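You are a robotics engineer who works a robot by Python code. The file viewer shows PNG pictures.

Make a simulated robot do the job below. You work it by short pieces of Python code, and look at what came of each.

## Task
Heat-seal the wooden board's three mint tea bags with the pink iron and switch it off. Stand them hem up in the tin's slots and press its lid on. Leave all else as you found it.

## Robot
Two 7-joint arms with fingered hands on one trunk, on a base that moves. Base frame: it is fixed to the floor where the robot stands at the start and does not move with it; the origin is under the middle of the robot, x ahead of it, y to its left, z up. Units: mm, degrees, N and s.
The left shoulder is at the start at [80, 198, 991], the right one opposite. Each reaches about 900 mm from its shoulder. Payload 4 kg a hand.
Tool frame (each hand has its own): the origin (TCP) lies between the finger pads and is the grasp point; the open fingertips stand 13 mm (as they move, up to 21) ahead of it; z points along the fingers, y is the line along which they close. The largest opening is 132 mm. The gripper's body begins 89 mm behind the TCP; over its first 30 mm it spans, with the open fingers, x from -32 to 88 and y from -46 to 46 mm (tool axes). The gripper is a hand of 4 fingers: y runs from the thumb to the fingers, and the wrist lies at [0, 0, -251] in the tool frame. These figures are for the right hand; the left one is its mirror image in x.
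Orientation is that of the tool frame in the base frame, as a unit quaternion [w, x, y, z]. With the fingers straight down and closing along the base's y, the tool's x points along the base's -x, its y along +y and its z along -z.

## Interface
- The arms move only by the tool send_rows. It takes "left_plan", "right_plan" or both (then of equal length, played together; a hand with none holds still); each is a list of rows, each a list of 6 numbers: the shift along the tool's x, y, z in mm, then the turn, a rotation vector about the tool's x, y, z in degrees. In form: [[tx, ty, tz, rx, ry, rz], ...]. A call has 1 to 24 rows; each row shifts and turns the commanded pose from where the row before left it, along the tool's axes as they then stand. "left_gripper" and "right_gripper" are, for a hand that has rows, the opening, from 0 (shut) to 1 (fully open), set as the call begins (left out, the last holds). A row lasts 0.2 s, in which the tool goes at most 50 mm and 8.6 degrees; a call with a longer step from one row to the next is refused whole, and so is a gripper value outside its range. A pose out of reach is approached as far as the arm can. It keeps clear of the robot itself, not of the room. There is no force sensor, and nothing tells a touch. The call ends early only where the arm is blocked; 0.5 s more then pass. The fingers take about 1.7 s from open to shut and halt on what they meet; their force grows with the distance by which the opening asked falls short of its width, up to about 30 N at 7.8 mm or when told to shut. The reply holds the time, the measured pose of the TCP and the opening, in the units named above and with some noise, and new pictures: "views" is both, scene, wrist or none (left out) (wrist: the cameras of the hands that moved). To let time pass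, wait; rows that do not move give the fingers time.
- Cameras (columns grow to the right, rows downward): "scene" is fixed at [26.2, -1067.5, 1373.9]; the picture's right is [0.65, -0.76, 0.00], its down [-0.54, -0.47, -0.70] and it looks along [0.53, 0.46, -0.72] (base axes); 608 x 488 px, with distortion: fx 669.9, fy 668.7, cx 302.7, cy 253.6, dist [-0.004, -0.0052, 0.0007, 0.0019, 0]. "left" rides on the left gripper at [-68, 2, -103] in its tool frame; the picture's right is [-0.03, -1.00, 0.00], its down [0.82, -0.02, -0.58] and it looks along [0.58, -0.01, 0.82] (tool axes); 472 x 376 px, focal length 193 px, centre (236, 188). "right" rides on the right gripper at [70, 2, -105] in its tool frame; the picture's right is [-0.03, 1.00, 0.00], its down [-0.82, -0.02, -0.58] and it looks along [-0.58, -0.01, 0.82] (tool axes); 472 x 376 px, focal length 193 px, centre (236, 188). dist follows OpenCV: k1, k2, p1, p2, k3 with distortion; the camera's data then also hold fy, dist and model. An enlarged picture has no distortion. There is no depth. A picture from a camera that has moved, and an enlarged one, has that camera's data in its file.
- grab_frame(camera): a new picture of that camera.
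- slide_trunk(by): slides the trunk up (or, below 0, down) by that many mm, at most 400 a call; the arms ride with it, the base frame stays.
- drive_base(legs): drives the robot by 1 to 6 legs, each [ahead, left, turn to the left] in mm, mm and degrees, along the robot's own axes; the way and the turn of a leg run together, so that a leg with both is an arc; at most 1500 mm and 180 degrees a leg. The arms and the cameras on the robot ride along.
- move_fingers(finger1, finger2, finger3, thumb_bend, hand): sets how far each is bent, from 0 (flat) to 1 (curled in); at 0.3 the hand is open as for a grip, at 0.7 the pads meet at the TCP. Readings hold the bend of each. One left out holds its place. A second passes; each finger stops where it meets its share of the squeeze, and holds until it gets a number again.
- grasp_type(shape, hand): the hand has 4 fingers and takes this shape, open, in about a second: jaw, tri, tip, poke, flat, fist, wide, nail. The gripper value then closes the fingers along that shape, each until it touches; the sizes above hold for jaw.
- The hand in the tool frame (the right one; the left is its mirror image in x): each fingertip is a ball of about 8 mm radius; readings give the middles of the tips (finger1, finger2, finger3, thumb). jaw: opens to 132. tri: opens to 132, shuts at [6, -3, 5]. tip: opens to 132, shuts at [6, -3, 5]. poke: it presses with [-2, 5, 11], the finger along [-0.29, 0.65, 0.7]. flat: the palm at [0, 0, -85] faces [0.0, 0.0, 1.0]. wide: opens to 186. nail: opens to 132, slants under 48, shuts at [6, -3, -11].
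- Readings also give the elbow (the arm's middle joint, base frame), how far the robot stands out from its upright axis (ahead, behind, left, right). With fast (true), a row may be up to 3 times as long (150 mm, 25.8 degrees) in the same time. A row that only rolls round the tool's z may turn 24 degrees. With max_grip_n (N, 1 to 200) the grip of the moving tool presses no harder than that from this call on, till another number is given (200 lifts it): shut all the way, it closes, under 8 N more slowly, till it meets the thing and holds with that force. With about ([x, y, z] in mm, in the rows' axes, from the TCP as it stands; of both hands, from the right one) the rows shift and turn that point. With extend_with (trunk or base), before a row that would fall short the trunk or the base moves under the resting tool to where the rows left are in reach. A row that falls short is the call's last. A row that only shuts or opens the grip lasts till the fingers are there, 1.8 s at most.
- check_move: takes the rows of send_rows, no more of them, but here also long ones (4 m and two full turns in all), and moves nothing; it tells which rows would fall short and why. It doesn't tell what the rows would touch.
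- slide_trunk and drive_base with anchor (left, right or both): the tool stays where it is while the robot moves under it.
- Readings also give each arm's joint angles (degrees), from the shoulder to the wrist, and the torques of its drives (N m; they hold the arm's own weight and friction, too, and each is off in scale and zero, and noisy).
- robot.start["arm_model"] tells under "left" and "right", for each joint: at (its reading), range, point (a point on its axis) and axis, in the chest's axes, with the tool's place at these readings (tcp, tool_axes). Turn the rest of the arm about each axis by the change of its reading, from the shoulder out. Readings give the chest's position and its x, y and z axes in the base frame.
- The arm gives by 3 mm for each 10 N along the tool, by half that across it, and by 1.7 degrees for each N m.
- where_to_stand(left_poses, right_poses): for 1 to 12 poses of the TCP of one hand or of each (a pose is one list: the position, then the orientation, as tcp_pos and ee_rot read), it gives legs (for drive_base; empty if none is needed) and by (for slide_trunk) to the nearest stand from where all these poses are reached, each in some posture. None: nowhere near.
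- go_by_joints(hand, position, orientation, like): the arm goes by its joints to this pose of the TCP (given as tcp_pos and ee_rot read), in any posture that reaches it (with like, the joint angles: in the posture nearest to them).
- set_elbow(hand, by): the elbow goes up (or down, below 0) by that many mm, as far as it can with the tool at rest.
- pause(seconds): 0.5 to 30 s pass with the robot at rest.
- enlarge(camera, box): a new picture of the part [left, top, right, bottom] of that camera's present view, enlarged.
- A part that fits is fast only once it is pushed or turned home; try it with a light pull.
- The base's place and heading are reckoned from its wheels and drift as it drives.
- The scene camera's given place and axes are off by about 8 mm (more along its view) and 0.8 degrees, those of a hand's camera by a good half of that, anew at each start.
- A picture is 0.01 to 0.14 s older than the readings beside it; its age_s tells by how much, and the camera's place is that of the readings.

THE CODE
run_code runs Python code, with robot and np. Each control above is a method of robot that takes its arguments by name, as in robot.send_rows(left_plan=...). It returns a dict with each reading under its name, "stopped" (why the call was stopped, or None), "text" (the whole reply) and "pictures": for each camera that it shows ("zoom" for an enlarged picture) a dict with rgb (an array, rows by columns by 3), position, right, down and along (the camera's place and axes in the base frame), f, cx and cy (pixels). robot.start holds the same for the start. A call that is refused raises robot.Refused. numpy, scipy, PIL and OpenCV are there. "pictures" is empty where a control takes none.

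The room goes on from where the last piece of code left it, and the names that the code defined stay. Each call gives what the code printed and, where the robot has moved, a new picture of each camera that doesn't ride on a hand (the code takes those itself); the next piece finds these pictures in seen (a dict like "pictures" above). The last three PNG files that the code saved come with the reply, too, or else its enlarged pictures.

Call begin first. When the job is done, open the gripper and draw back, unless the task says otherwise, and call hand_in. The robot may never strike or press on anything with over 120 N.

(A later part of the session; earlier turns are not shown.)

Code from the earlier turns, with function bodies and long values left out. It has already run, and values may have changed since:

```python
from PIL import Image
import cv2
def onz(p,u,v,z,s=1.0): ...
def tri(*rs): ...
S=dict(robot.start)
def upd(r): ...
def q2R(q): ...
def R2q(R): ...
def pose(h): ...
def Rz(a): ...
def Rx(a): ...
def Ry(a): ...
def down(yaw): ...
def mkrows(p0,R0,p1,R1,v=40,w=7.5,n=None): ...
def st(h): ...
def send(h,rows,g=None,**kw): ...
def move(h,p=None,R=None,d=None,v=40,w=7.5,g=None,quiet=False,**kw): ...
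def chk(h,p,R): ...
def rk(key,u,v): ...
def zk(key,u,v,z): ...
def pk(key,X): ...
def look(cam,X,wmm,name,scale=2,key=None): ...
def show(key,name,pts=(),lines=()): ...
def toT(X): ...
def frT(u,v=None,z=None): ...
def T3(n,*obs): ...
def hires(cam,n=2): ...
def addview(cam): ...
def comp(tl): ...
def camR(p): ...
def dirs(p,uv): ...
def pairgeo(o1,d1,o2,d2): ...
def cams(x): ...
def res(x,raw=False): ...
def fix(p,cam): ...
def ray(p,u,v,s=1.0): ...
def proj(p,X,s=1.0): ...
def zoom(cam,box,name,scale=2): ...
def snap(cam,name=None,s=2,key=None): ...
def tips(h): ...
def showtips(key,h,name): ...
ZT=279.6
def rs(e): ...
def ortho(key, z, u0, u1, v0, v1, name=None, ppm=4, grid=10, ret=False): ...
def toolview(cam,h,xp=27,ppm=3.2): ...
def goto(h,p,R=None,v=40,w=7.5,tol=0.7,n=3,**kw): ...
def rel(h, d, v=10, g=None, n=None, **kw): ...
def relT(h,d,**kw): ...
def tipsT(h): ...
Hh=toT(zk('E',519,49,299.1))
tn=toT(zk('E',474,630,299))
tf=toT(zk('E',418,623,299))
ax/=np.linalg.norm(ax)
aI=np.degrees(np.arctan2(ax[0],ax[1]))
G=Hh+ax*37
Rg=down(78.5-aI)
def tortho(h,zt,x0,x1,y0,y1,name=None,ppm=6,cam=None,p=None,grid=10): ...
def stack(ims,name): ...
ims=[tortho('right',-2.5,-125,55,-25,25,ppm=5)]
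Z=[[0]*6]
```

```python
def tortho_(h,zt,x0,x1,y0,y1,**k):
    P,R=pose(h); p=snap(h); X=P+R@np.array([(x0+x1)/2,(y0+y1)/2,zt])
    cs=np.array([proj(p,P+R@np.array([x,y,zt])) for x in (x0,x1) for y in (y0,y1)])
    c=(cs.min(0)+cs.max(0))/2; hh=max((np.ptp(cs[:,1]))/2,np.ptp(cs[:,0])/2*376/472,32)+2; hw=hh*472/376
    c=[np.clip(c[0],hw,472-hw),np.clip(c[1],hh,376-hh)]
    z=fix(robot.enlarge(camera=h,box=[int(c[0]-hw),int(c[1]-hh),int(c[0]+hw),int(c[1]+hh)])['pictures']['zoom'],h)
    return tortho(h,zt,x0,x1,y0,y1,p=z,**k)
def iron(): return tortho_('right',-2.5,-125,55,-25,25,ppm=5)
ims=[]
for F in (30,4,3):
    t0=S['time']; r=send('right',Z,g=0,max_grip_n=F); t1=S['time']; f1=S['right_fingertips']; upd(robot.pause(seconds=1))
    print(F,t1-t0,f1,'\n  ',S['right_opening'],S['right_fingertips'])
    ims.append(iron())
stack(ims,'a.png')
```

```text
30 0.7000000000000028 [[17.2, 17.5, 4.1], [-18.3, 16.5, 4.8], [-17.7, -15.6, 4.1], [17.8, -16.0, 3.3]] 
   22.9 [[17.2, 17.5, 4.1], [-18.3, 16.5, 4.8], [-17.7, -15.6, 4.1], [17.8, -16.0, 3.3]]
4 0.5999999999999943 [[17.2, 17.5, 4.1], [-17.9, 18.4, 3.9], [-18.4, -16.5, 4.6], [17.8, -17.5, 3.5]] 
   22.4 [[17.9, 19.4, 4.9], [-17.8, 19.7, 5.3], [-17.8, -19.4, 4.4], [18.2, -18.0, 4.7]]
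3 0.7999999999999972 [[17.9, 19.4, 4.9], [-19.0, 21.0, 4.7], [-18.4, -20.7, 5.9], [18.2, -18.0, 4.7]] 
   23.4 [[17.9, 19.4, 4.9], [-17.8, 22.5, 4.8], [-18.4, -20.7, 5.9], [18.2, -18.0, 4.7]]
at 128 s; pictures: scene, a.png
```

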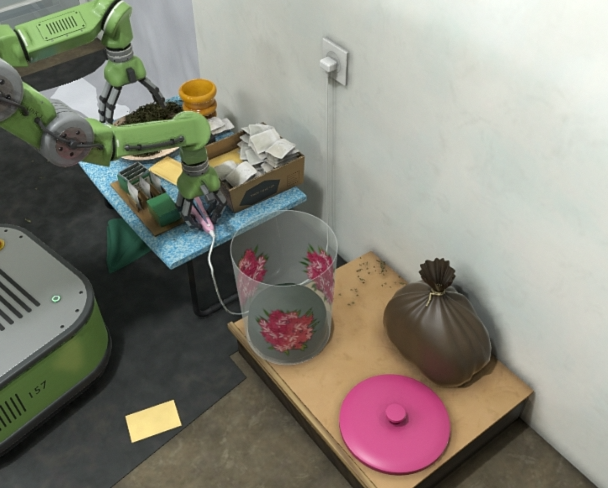

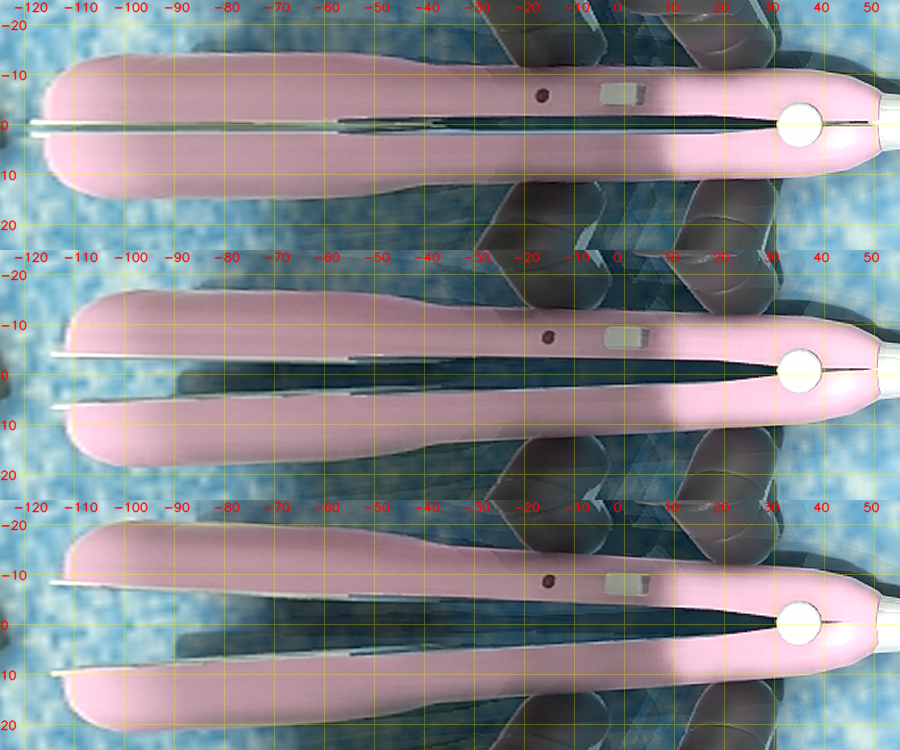

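```python
send('right',Z,g=0,max_grip_n=3.5); upd(robot.pause(seconds=0.5))
ims=[iron()]
rel('right',[0,0,15],v=4); upd(robot.pause(seconds=1)); ims.append(iron()); print(S['right_fingertips'])
look('scene',frT(55,-140,310),220,'b.png',scale=1.6,key='S')
upd(robot.pause(seconds=5)); ims.append(iron())
send('right',Z,g=0,max_grip_n=30); upd(robot.pause(seconds=2)); ims.append(iron())
send('right',Z,g=0,max_grip_n=3.5); upd(robot.pause(seconds=2)); ims.append(iron()); print(S['right_fingertips'])
stack(ims,'a.png')
look('scene',frT(55,-140,310),220,'c.png',scale=1.6,key='S')
```

```text
[[17.9, 19.4, 4.9], [-18.6, 22.0, 4.6], [-18.4, -20.7, 5.9], [17.8, -18.3, 5.0]]
[[18.3, 19.3, 5.5], [-18.4, 20.9, 4.8], [-17.7, -20.1, 5.2], [18.1, -19.2, 4.9]]
at 141 s; pictures: scene, b.png, a.png, c.png
```

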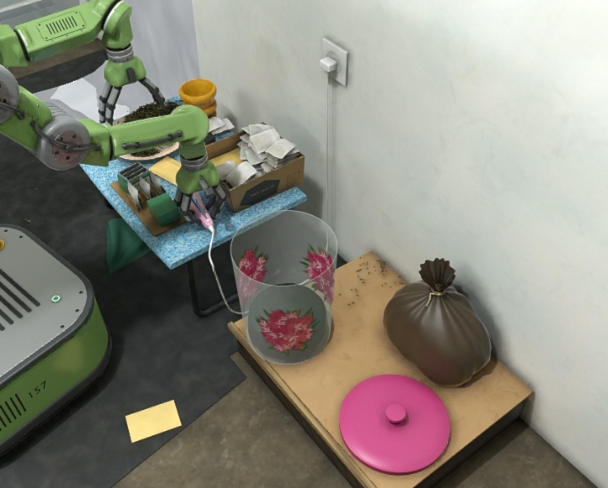

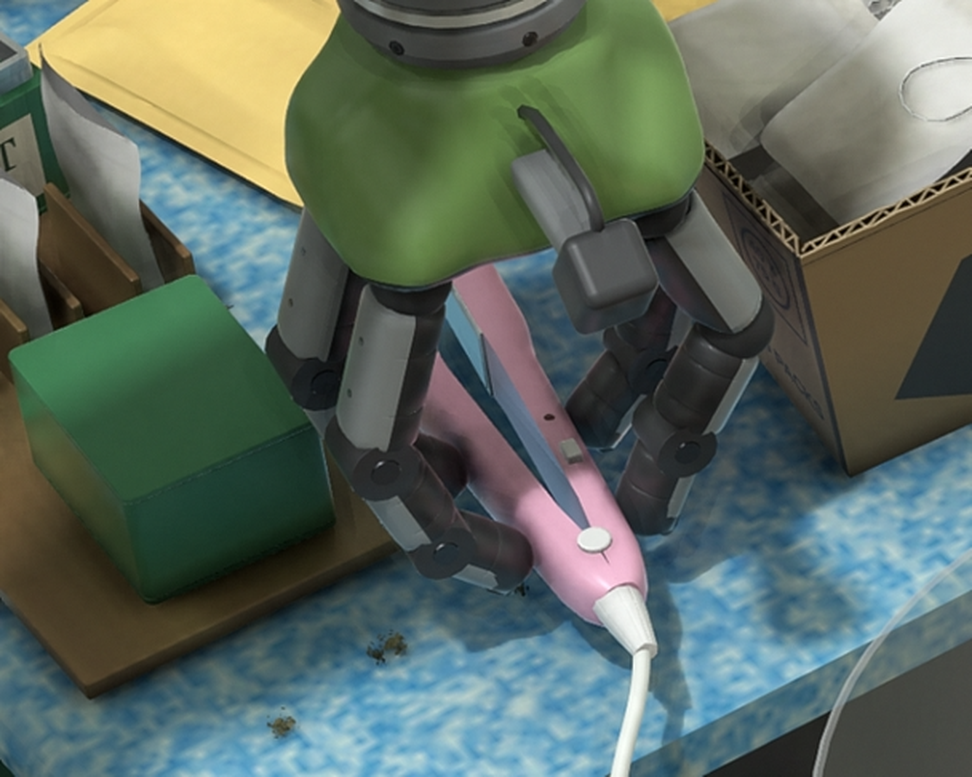

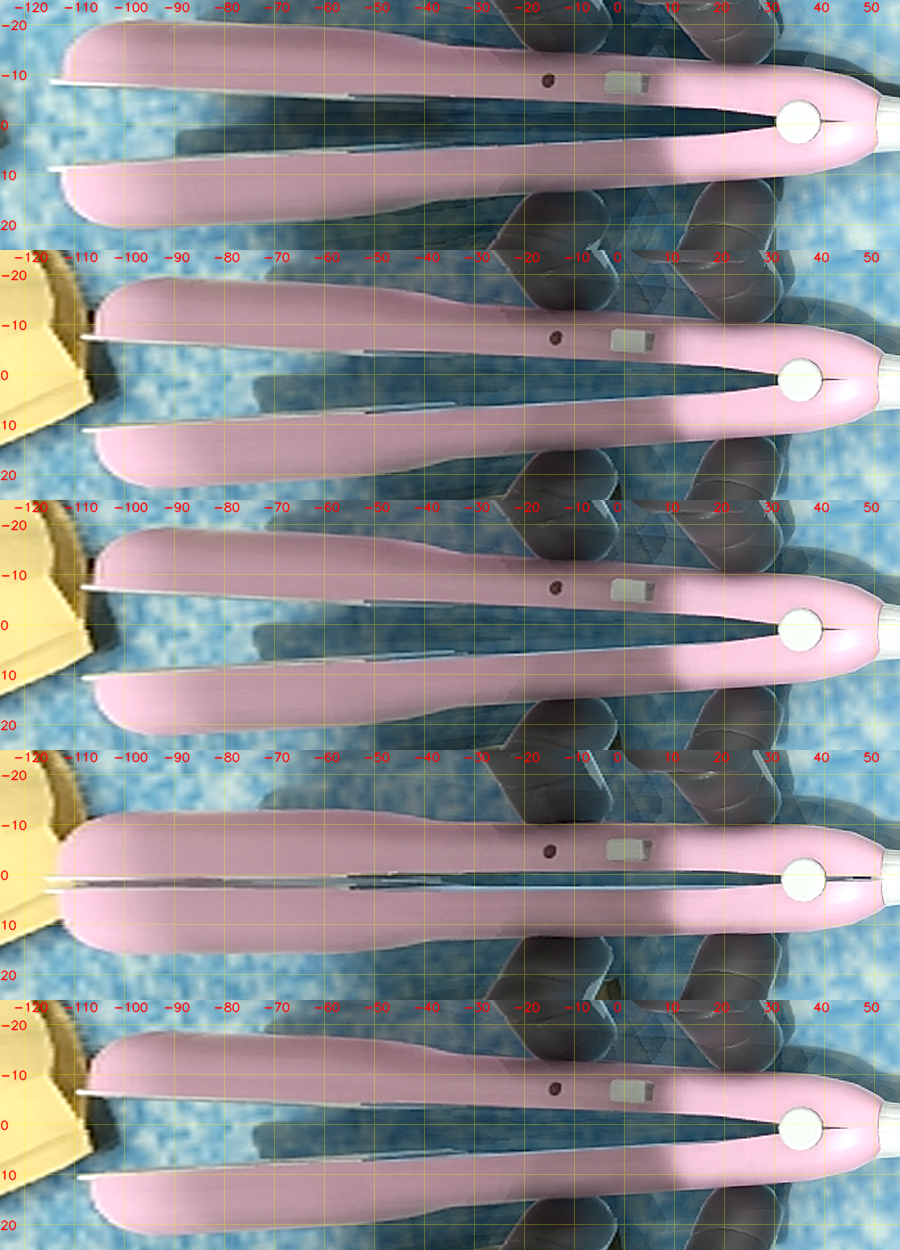

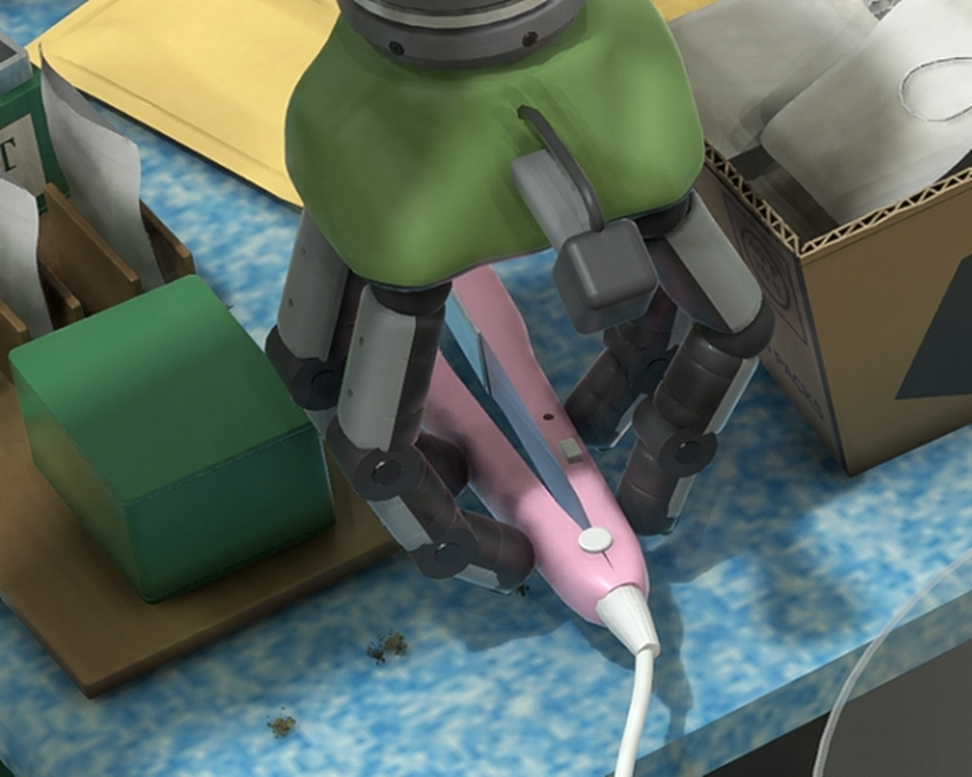

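```python
print('edge',toT(zk('R',300,148,ZT)),toT(zk('R',700,60,ZT)),toT(zk('R',862,26,ZT)))
Rg=down(78.5)
goto('right',frT(47,-222+35,312),Rg,v=5,w=2)
goto('right',frT(47,-222+35,297.2),Rg,v=3,n=1); print(S['right_joint torques'])
send('right',Z*2,g=0.31); print(S['right_opening'])
rel('right',[0,0,30],v=8)
look('scene',frT(55,-160,310),260,'a.png',scale=1.6,key='S')
snap('right','b.png',key='R')
```

```text
edge [ 100.4 -244.5  279.6] [ -33.7 -244.7  279.6] [ -81.  -244.4  279.6]
right t=144.1 p [ 739.7 -127.1  313.8] z [0.0, 0.003, -1.0] yaw 78.4 open 24.2 J [5.2, 16.1, 4.7, 53.4, 154.3, 88.0, -19.2]
   err [0.9 0.5 1.8] T [  47.8 -186.3  313.8]
right t=146.7 p [ 737.7 -127.1  297.3] z [0.007, -0.002, -1.0] yaw 78.2 open 24.1 J [5.0, 18.5, 2.2, 49.6, 156.1, 82.9, -16.9]
   err [-1.1  0.5  0.1] T [  45.8 -186.7  297.3]
[-0.44, 12.15, 8.9, 5.58, 0.06, -0.04, 0.04]
39.7
at 150 s; pictures: scene, a.png, b.png
```

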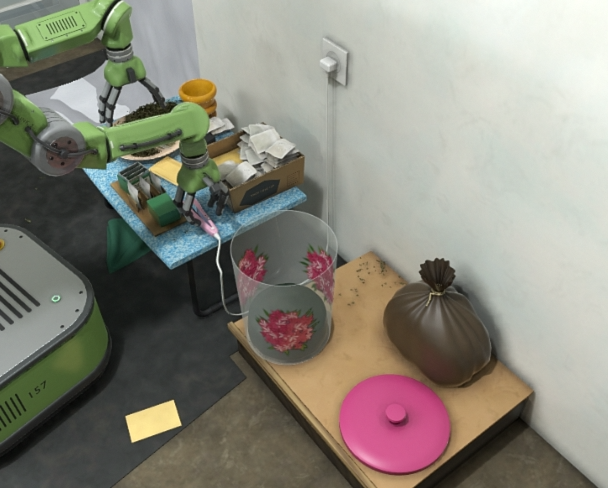

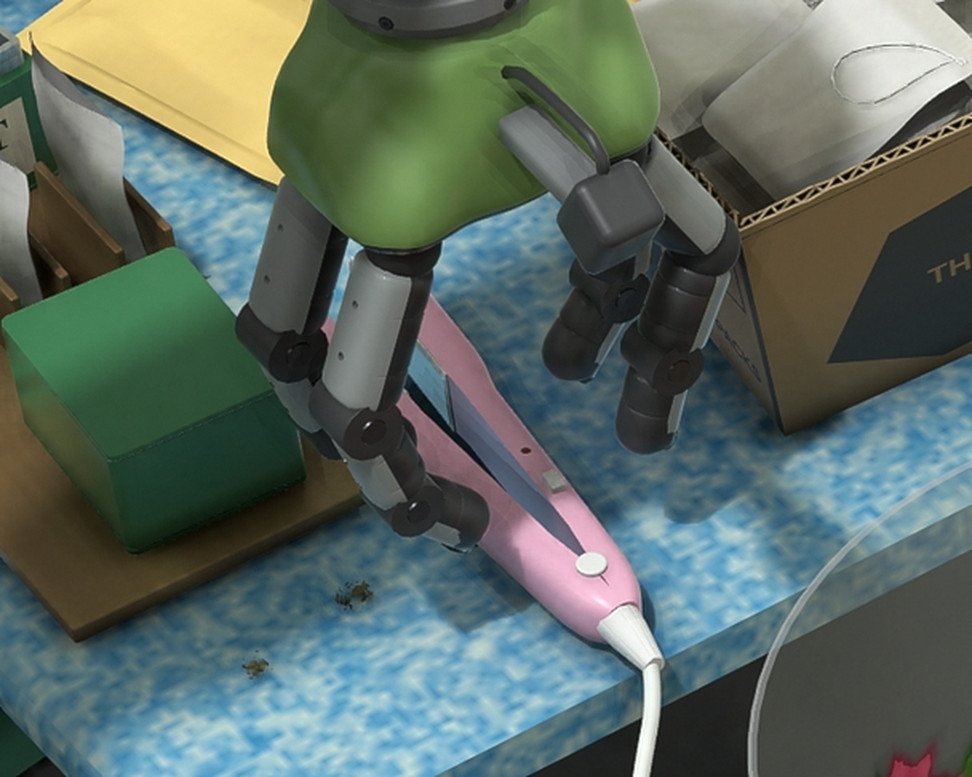

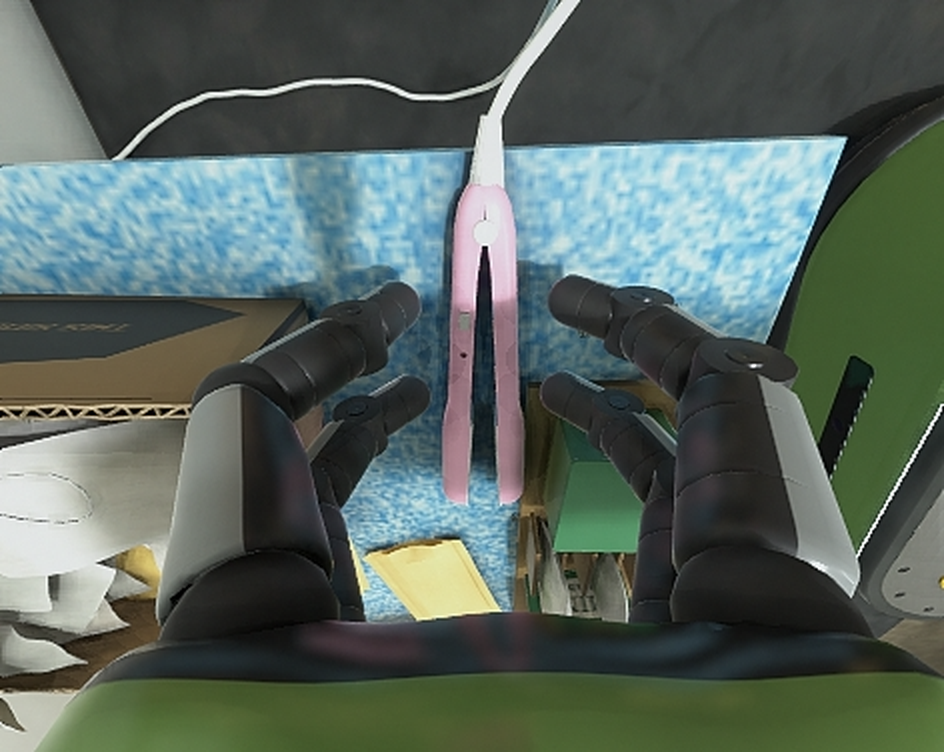

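```python
rel('right',[0,0,90],v=25)
move('right',p=[620,-230,470])
Rl=Rz(-11.5)@Rx(-35)@down(90)
move('left',p=frT(-18,90,430),R=down(78.5))
move('left',p=frT(-18,45,385),R=Rz(-11.5)@Rx(-28)@down(90))
look('left',frT(-18,-25,325),130,'a.png',key='L1')
move('left',p=frT(-18,30,440),R=down(78.5))
move('left',p=frT(-18,-75,400),R=down(78.5))
look('left',frT(-18,-25,335),130,'b.png',key='L2')
move('left',p=frT(-100,-25,420),R=down(168.5))
move('left',p=frT(-105,-25,375),R=Rz(-11.5)@Ry(-35)@down(180))
look('left',frT(-50,-25,325),130,'c.png',key='L3')
```

```text
right t=152.3 p [ 620.2 -231.3  469.8] z [0.008, -0.004, -1.0] yaw 78.2 open 39.8 J [25.2, -17.5, 32.9, 90.1, 131.3, 132.8, -62.1]
left t=153.2 p [731.1 155.8 431.1] z [0.001, 0.006, -1.0] yaw 78.6 open 132.1 J [-19.8, 12.9, 8.8, 74.3, 139.9, 118.0, -31.5]
left t=154.3 p [724.8 128.6 399.5] z [-0.062, -0.301, -0.952] yaw 78.6 open 132.1 J [-13.3, 15.0, 3.9, 69.8, 163.8, 107.1, -32.9]
  POS ERR [ 3.5 15.9 14.5]
left t=155.4 p [718.6  98.5 441.3] z [0.004, -0.005, -1.0] yaw 78.6 open 132.1 J [-27.1, 14.4, 9.4, 73.3, 139.7, 119.3, -24.9]
left t=156.4 p [695.3  -4.9 400.7] z [-0.004, 0.002, -1.0] yaw 78.7 open 132.1 J [-39.3, 27.6, 1.0, 56.8, 147.8, 103.1, -4.5]
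left t=159.1 p [628.2  60.5 418.4] z [0.001, -0.006, -1.0] yaw 168.1 open 132.1 J [-37.9, 5.2, 7.1, 84.6, 139.9, 119.0, 75.6]
left t=160.5 p [621.8  61.4 373.7] z [0.559, -0.11, -0.822] yaw 168.6 open 132.1 J [-52.4, -9.8, -1.7, 94.0, 135.2, 67.7, 121.4]
at 161 s; pictures: scene, a.png, b.png, c.png
```

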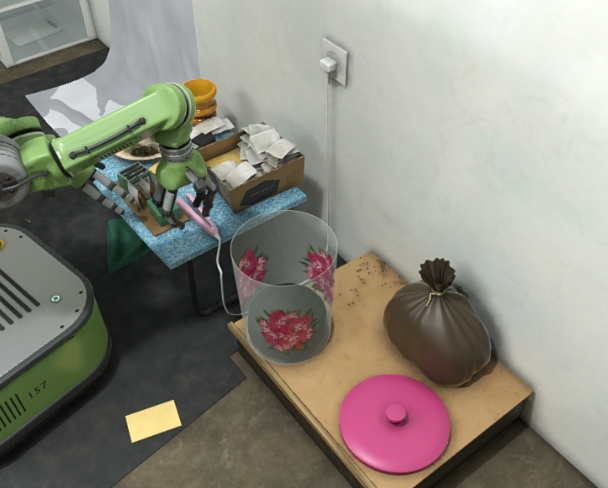

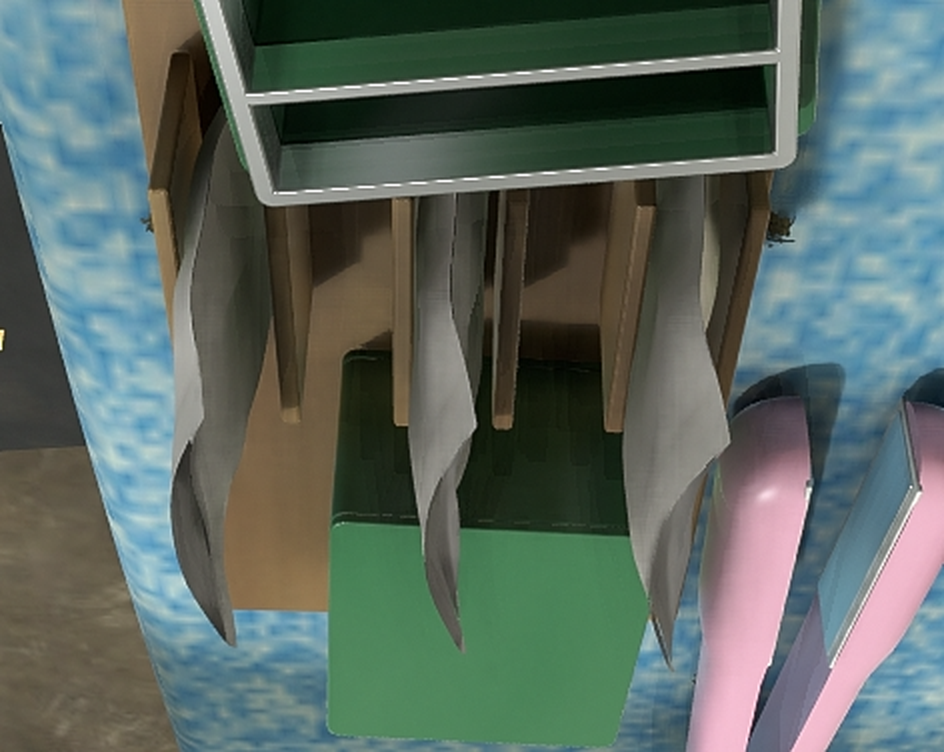

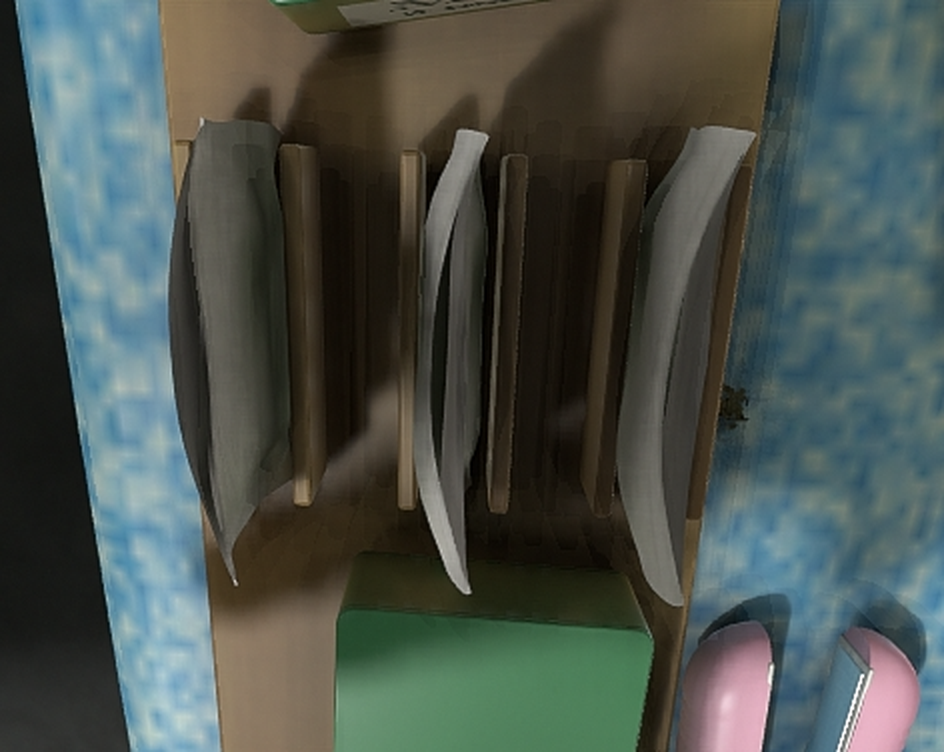

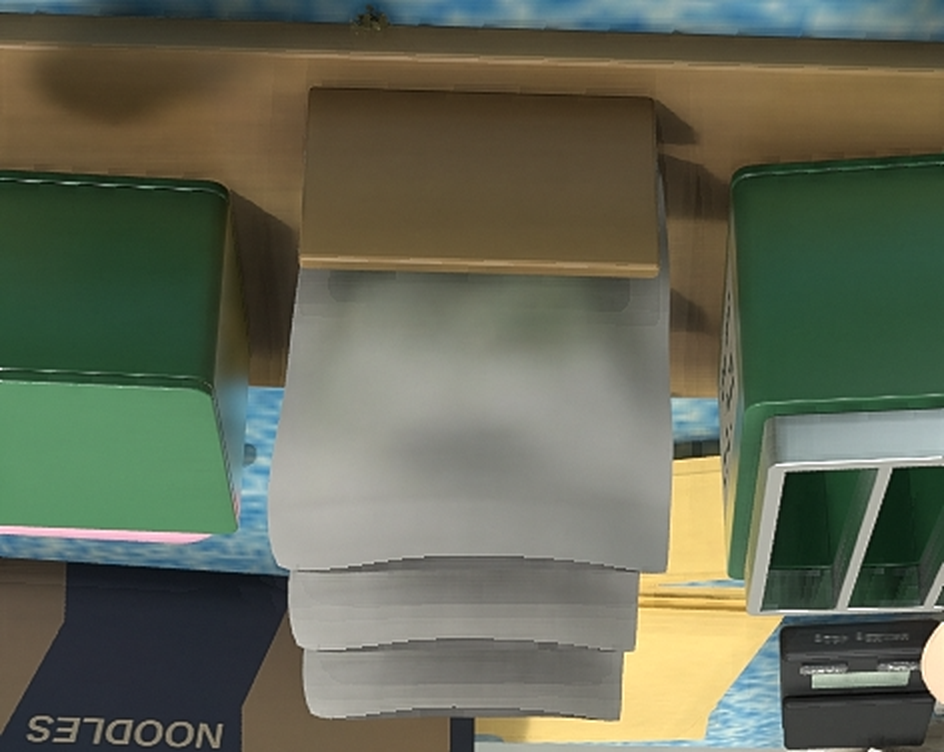

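```python
T3('b1 L',('L1',189,441),('L2',203,121),('L3',667,572),('A',512,256))
T3('b2 L',('L1',475,427),('L2',489,134),('L3',636,649),('A',504,381))
T3('b3 L',('L1',730,441),('L2',756,133),('L3',619,720),('A',499,486))
T3('b1 R',('L1',235,646),('L2',237,584),('L3',287,571),('A',300,263))
T3('b2 R',('L1',464,652),('L2',469,593),('L3',303,648),('A',310,387))
T3('b3 R',('L1',671,668),('L2',681,604),('L3',314,719),('A',320,491))
for n,uv in [('b1 mid near',(168,320)),('b1 mid far',(207,330)),('b2 near',(436,330)),('b2 far',(455,330)),('b3 near',(665,350)),('b3 far',(692,350))]: print(n,toT(zk('L2',*uv,351.5)))
T3('rack1 near L top',('L3',657,277),('A',494,182))
T3('rack1 near R top',('L3',299,270),('A',317,186))
T3('rack2 near R top',('L1',402,426),('L2',407,509))
T3('rack2 far R top',('L1',503,428),('L2',497,513))
T3('rack1 far R top',('L1',290,422),('L2',302,505))
T3('rack3 near R top',('L1',613,431),('L2',603,514))
T3('rack near bottom L',('L3',653,99),('A',483,143))
ortho('L2',351.5,-70,40,-70,20,'a.png',ppm=8)
ortho('L2',313,-70,40,-70,20,'b.png',ppm=8)
```

```text
b1 L [680.3  76.1 354.9] T [-50.9   1.  354.9] [2.2, 1.6, 1.8, 0.8]
b2 L [712.3  69.8 353.4] T [-18.3   1.1 353.4] [0.7, 0.9, 1.0, 0.4]
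b3 L [741.6  64.5 355.7] T [ 11.5   1.8 355.7] [0.4, 1.2, 0.7, 0.7]
b1 R [671.1  27.2 353.9] T [-50.1 -48.8 353.9] [0.5, 0.4, 0.8, 0.7]
b2 R [702.1  20.5 353.8] T [-18.4 -49.1 353.8] [0.4, 0.4, 0.9, 0.7]
b3 R [730.6  14.9 356.4] T [ 10.6 -49.  356.4] [0.9, 0.5, 1.4, 1.4]
b1 mid near [-56.3 -17.7 351.5]
b1 mid far [-51.6 -18.6 351.5]
b2 near [-23.5 -17.7 351.5]
b2 far [-21.2 -17.6 351.5]
b3 near [  4.9 -18.9 351.5]
b3 far [  8.2 -18.8 351.5]
rack1 near L top [673.   76.8 312.9] T [-58.2   0.2 312.9] [1.0, 1.0]
rack1 near R top [662.8  29.6 313.5] T [-58.8 -48.1 313.5] [1.3, 1.3]
rack2 near R top [692.8  24.8 315.8] T [-28.5 -46.8 315.8] [0.4, 0.4]
rack2 far R top [707.4  21.6 315.5] T [-13.5 -47.  315.5] [0.1, 0.1]
rack1 far R top [676.2  28.2 315.6] T [-45.4 -46.8 315.6] [0.3, 0.3]
rack3 near R top [724.   18.8 316. ] T [  3.3 -46.5 316. ] [0.4, 0.4]
rack near bottom L [667.1  77.1 288.1] T [-64.   -0.7 288.1] [0.8, 0.8]
at 161 s; pictures: a.png, b.png
```

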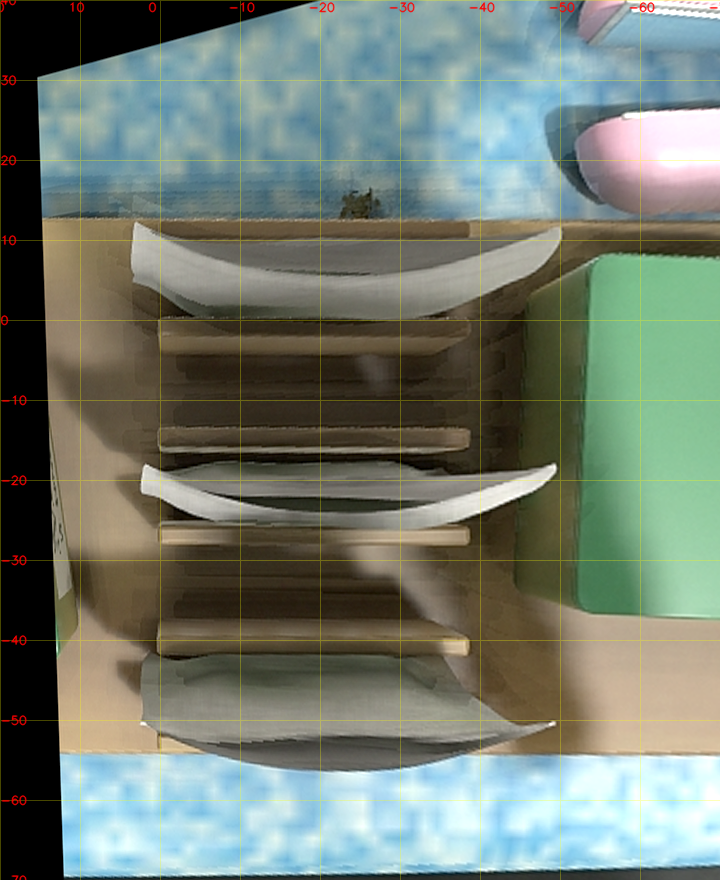

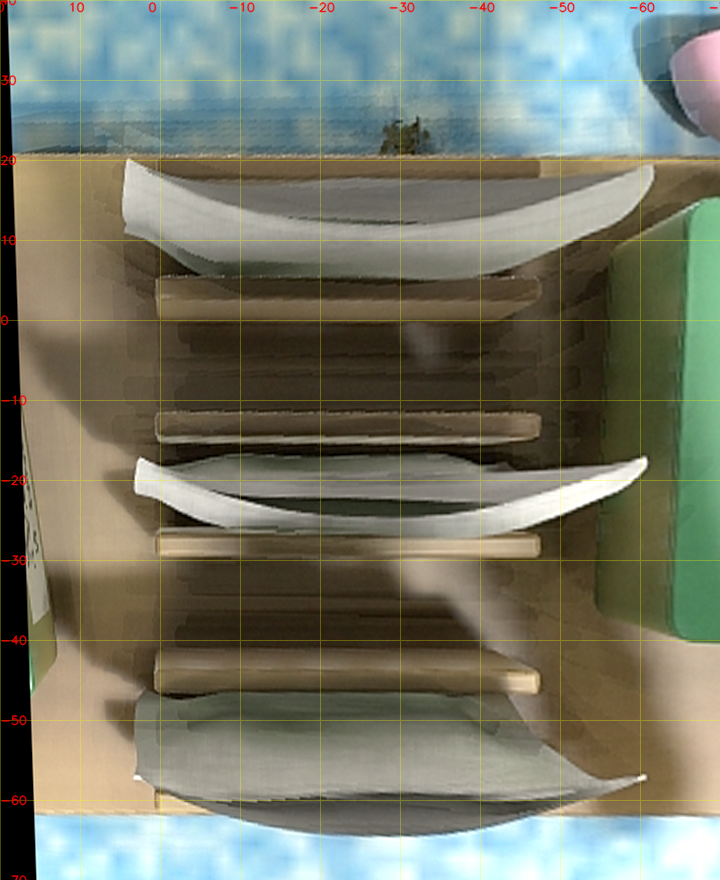

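```python
move('left',p=frT(-100,20,440),R=down(168.5))
move('left',p=frT(-18,110,440),R=down(78.5))
upd(robot.grasp_type(shape='poke',hand='right')); upd(robot.pause(seconds=1)); print(S['right_fingertips'],S['right_bend'])
Rp=down(-11.5)
move('right',p=frT(30,-190,420),R=Rp,max_grip_n=200)
goto('right',frT(53,-190,345),Rp)
look('right',frT(53,-195,300),90,'a.png',key='R')
look('scene',frT(53,-190,310),160,'b.png',scale=1.6,key='S')
print(S['right_fingertips'],S['right_shape'])
```

```text
left t=162.0 p [634.8 104.9 442. ] z [0.006, -0.001, -1.0] yaw 168.4 open 132.1 J [-32.2, -0.2, 11.6, 90.3, 135.2, 126.4, 65.8]
left t=164.7 p [735.6 177.3 439.2] z [-0.0, -0.003, -1.0] yaw 78.2 open 132.1 J [-16.8, 9.3, 15.6, 72.7, 138.9, 120.5, -36.2]
[[18.1, 11.2, -32.8], [-17.5, 11.1, -32.9], [-18.1, -11.4, -33.2], [-0.4, 0.4, 5.1]] [0.81, 0.81, 0.81, 0.31]
right t=170.5 p [ 720.9 -128.4  420.7] z [0.0, 0.0, -1.0] yaw -11.3 open 0.0 J [5.3, 4.6, 12.7, 79.5, 139.4, 119.3, 55.7]
right t=173.2 p [ 744.5 -131.3  343.6] z [0.002, -0.004, -1.0] yaw -11.7 open 0.0 J [5.4, 16.1, 2.2, 62.6, 150.3, 96.9, 67.2]
   err [ 0.4  0.5 -1.4] T [  53.3 -189.5  343.6]
[[18.1, 11.2, -32.8], [-17.5, 11.1, -32.9], [-18.1, -11.4, -33.2], [-0.4, 0.4, 5.1]] poke
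at 173 s; pictures: scene, a.png, b.png
```

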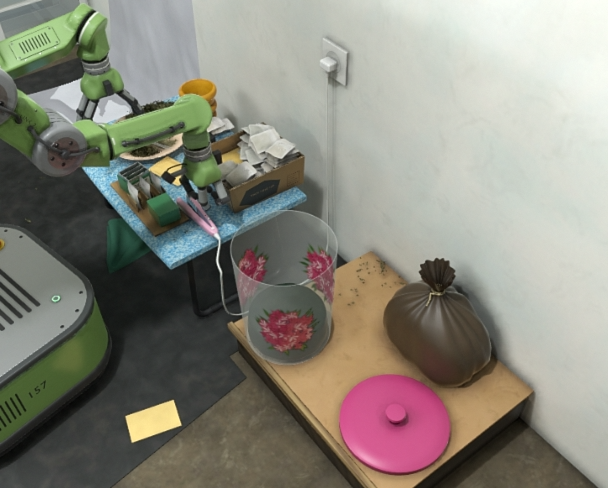

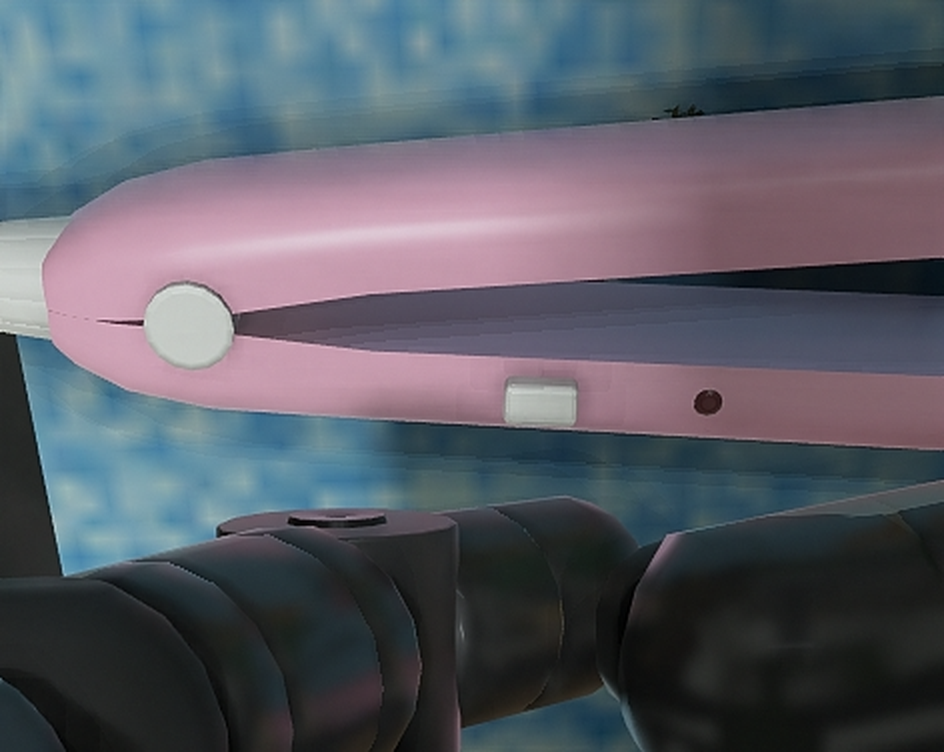

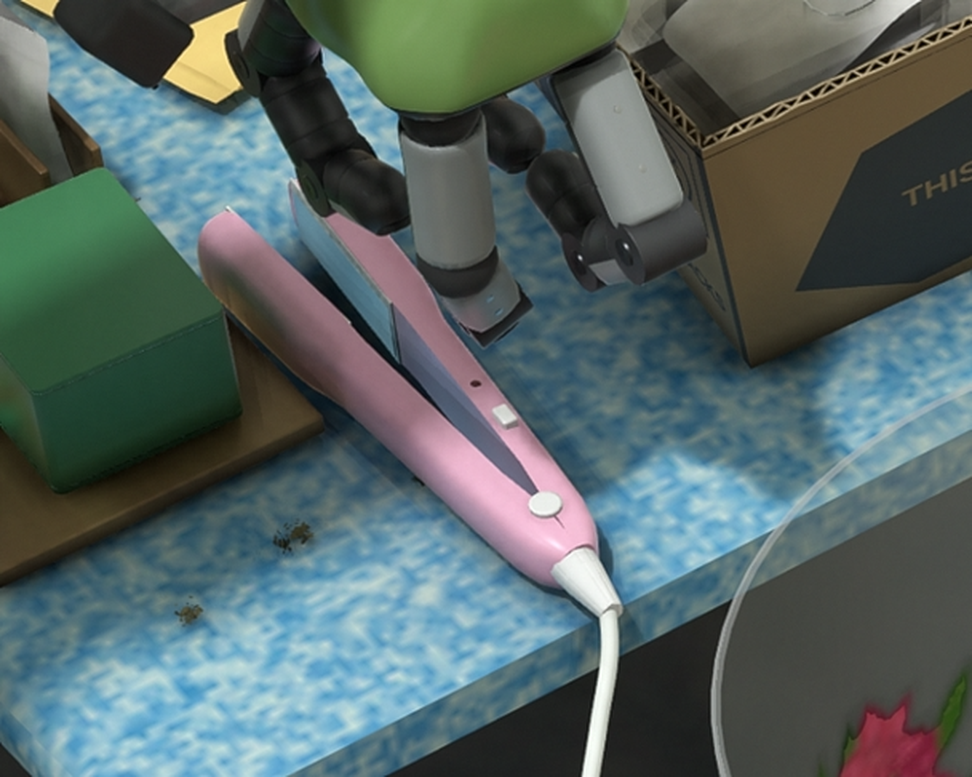

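```python
B=T3('btn',('R',541,406),('S',504,412)); LEDp=T3('led',('R',708,402),('S',476,383)); HP=T3('hinge',('R',189,326),('S',545,503))
Bt=toT(B)
goto('right',frT(Bt[0]-0.6,Bt[1]+0.5,Bt[2]+15+4),Rp,v=8,tol=0.5); print(S['right_joint torques'][:4],S['right_fingertips'][3])
ims=[]
def ledcol(cam='scene'):
    z=look(cam,LEDp,60,'/tmp/t.png',scale=1); u,v=proj(z,LEDp); return z
for i in range(8):
    rel('right',[0,0,-1.2]); print(toT(pose('right')[0]),S['right_joint torques'][:4],S['right_fingertips'][3])
look('right',frT(53,-190,300),70,'a.png',key='R')
look('left',frT(53,-190,305),90,'c.png',key='L')
look('scene',frT(53,-190,310),160,'b.png',scale=1.6,key='S')
```

```text
btn [ 746.4 -131.1  301.2] T [  55.2 -188.9  301.2] [0.1, 0.1]
led [ 751.  -115.4  298.5] T [  56.6 -172.6  298.5] [0.1, 0.1]
hinge [ 731.4 -161.7  299.5] T [  46.6 -221.8  299.5] [0.1, 0.1]
right t=176.0 p [ 746.6 -130.4  320.5] z [0.002, 0.002, -1.0] yaw -11.5 open 0.0 J [5.5, 19.3, -0.7, 57.0, 153.6, 90.0, 69.7]
   err [0.7 0.1 0.3] T [  55.2 -188.2  320.5]
[-0.35, 12.65, 8.82, 5.67] [-0.4, 0.4, 5.1]
[  53.2 -189.2  318. ] [-0.05, 12.83, 8.83, 5.68] [-0.4, 0.4, 5.1]
[  53.  -188.7  317.9] [-0.33, 12.3, 8.19, 5.11] [-0.4, 0.4, 5.1]
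[  53.5 -188.8  318. ] [-0.5, 11.88, 7.85, 4.72] [-0.4, 0.4, 5.1]
[  54.7 -187.6  318.8] [-0.83, 10.95, 6.51, 3.89] [-0.4, 0.4, 5.1]
[  55.4 -186.4  317.2] [-0.6, 8.82, 5.81, 3.25] [-0.5, 1.2, 5.7]
[  55.4 -186.5  316.8] [-0.69, 8.78, 5.58, 3.11] [-0.6, 1.4, 5.0]
[  56.1 -187.5  320.9] [-1.16, 7.39, 4.8, 2.35] [0.5, -0.3, 6.9]
[  56.8 -188.8  317.2] [-1.67, 7.64, 3.75, 1.54] [0.9, -0.4, 4.1]
at 183 s; pictures: scene, a.png, c.png, b.png
```

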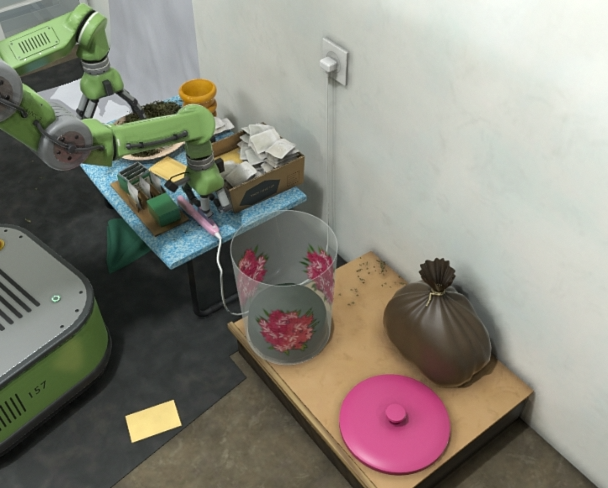

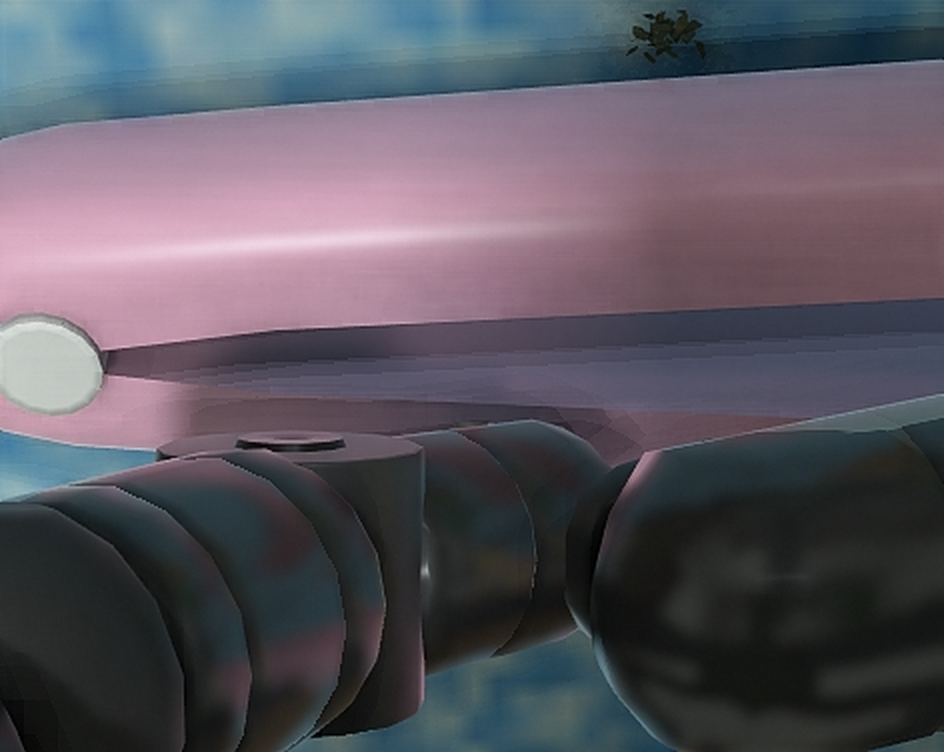

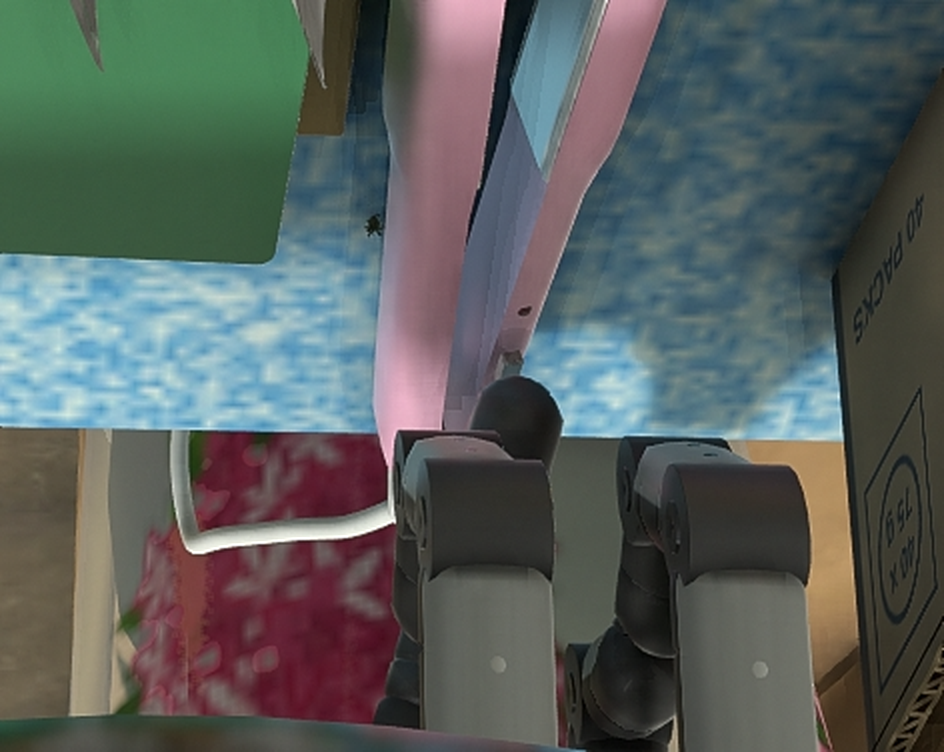

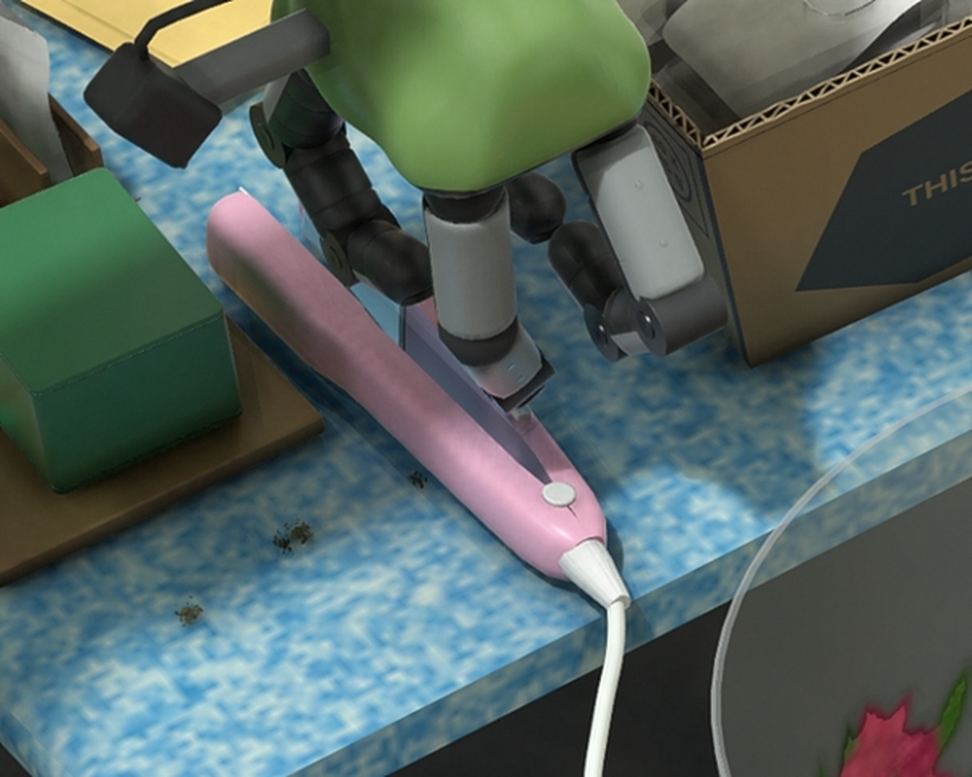

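```python
rel('right',[0,0,12],v=2); rel('right',[0,0,22],v=8); st('right')
look('right',frT(53,-190,300),70,'a.png',key='R')
look('scene',frT(53,-190,310),160,'b.png',scale=1.6,key='S')
```

```text
right t=185.4 p [ 744.8 -130.9  344. ] z [0.0, 0.004, -1.0] yaw -11.7 open 0.0 J [5.5, 15.9, 2.7, 62.5, 150.6, 97.1, 66.7]
at 185 s; pictures: scene, a.png, b.png
```

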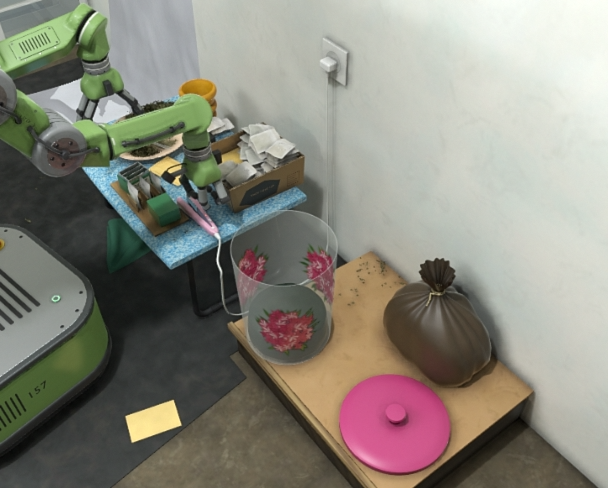

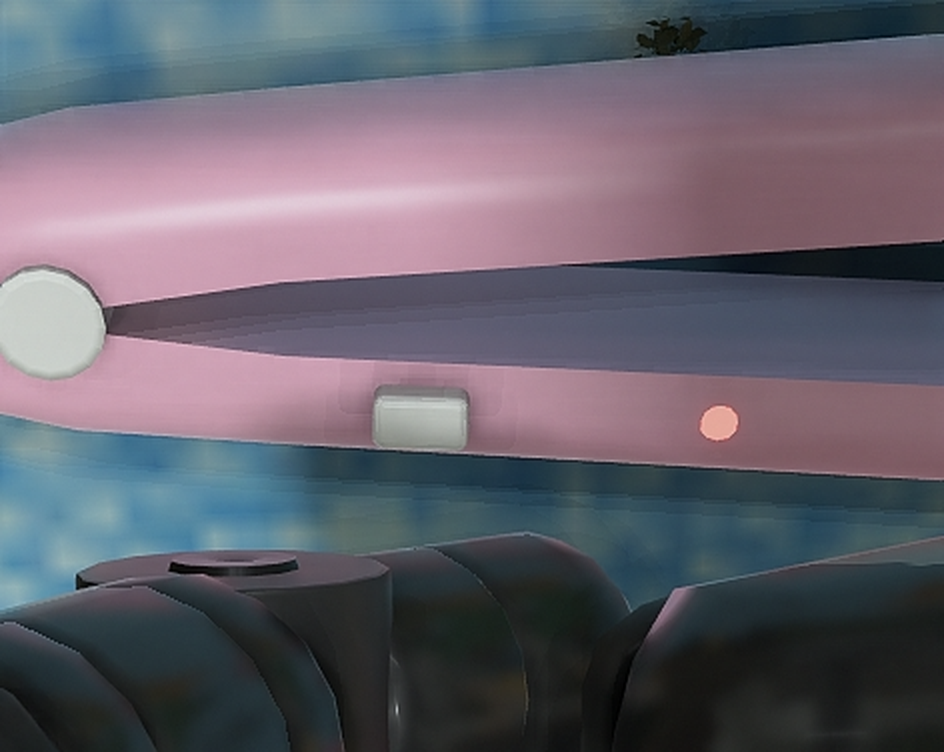

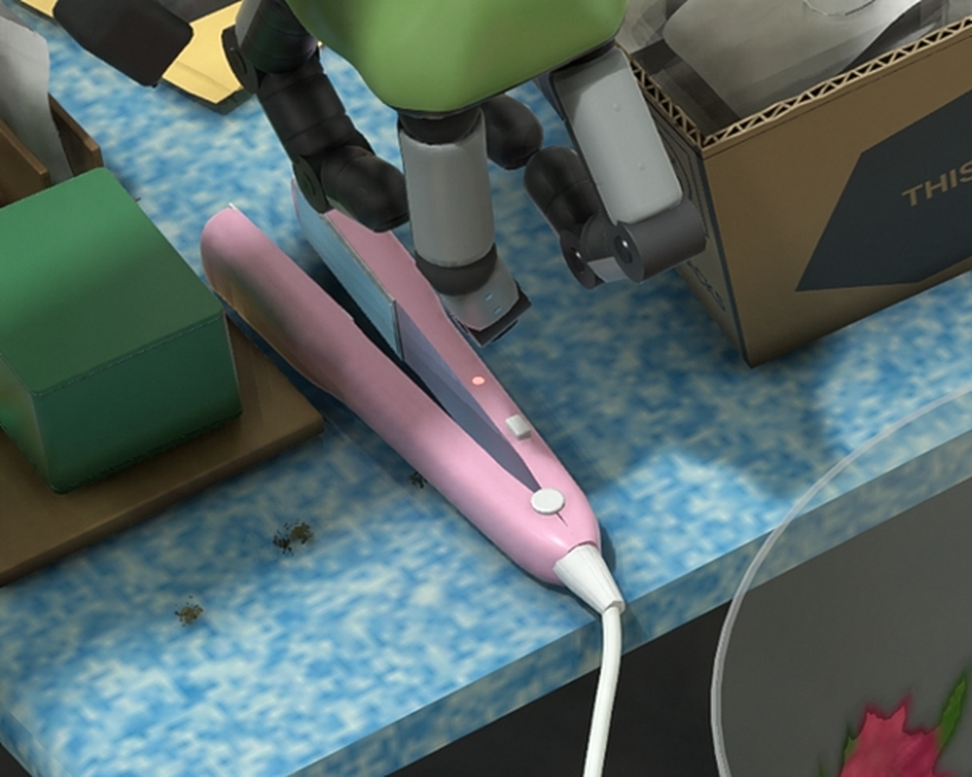

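```python
T_ON=184
B=T3('btn',('R',421,420),('S',518,424)); LEDp=T3('led',('R',718,423),('S',478,380)); HP=T3('hinge',('R',49,322),('S',547,500))
rel('right',[0,0,70],v=35)
upd(robot.grasp_type(shape='jaw',hand='right'))
move('right',p=frT(47,-172,400),R=down(78.5),g=0.33)
goto('right',frT(47,-172,335),down(78.5),v=25)
ims=[tortho_('right',335-299,-110,70,-30,30,ppm=5)]
stack(ims,'a.png')
look('right',frT(47,-150,299),200,'b.png',key='R')
```

```text
btn [ 746.1 -136.4  300.6] T [  55.9 -194.2  300.6] [0.1, 0.1]
led [ 752.4 -114.8  298.4] T [  57.8 -171.8  298.4] [0.0, 0.0]
hinge [ 732.6 -161.2  299.4] T [  47.6 -221.1  299.4] [0.1, 0.1]
right t=190.1 p [ 741.9 -113.1  398.2] z [-0.002, -0.007, -1.0] yaw 78.8 open 43.1 J [2.9, 7.4, 15.3, 68.1, 143.7, 110.8, -27.5]
right t=192.8 p [ 741.2 -113.7  336.2] z [0.001, 0.006, -1.0] yaw 78.2 open 43.1 J [3.3, 13.3, 7.2, 58.7, 151.9, 94.6, -20.0]
   err [-0.6 -0.8  1.2] T [  46.6 -172.9  336.2]
at 193 s; pictures: scene, a.png, b.png
```

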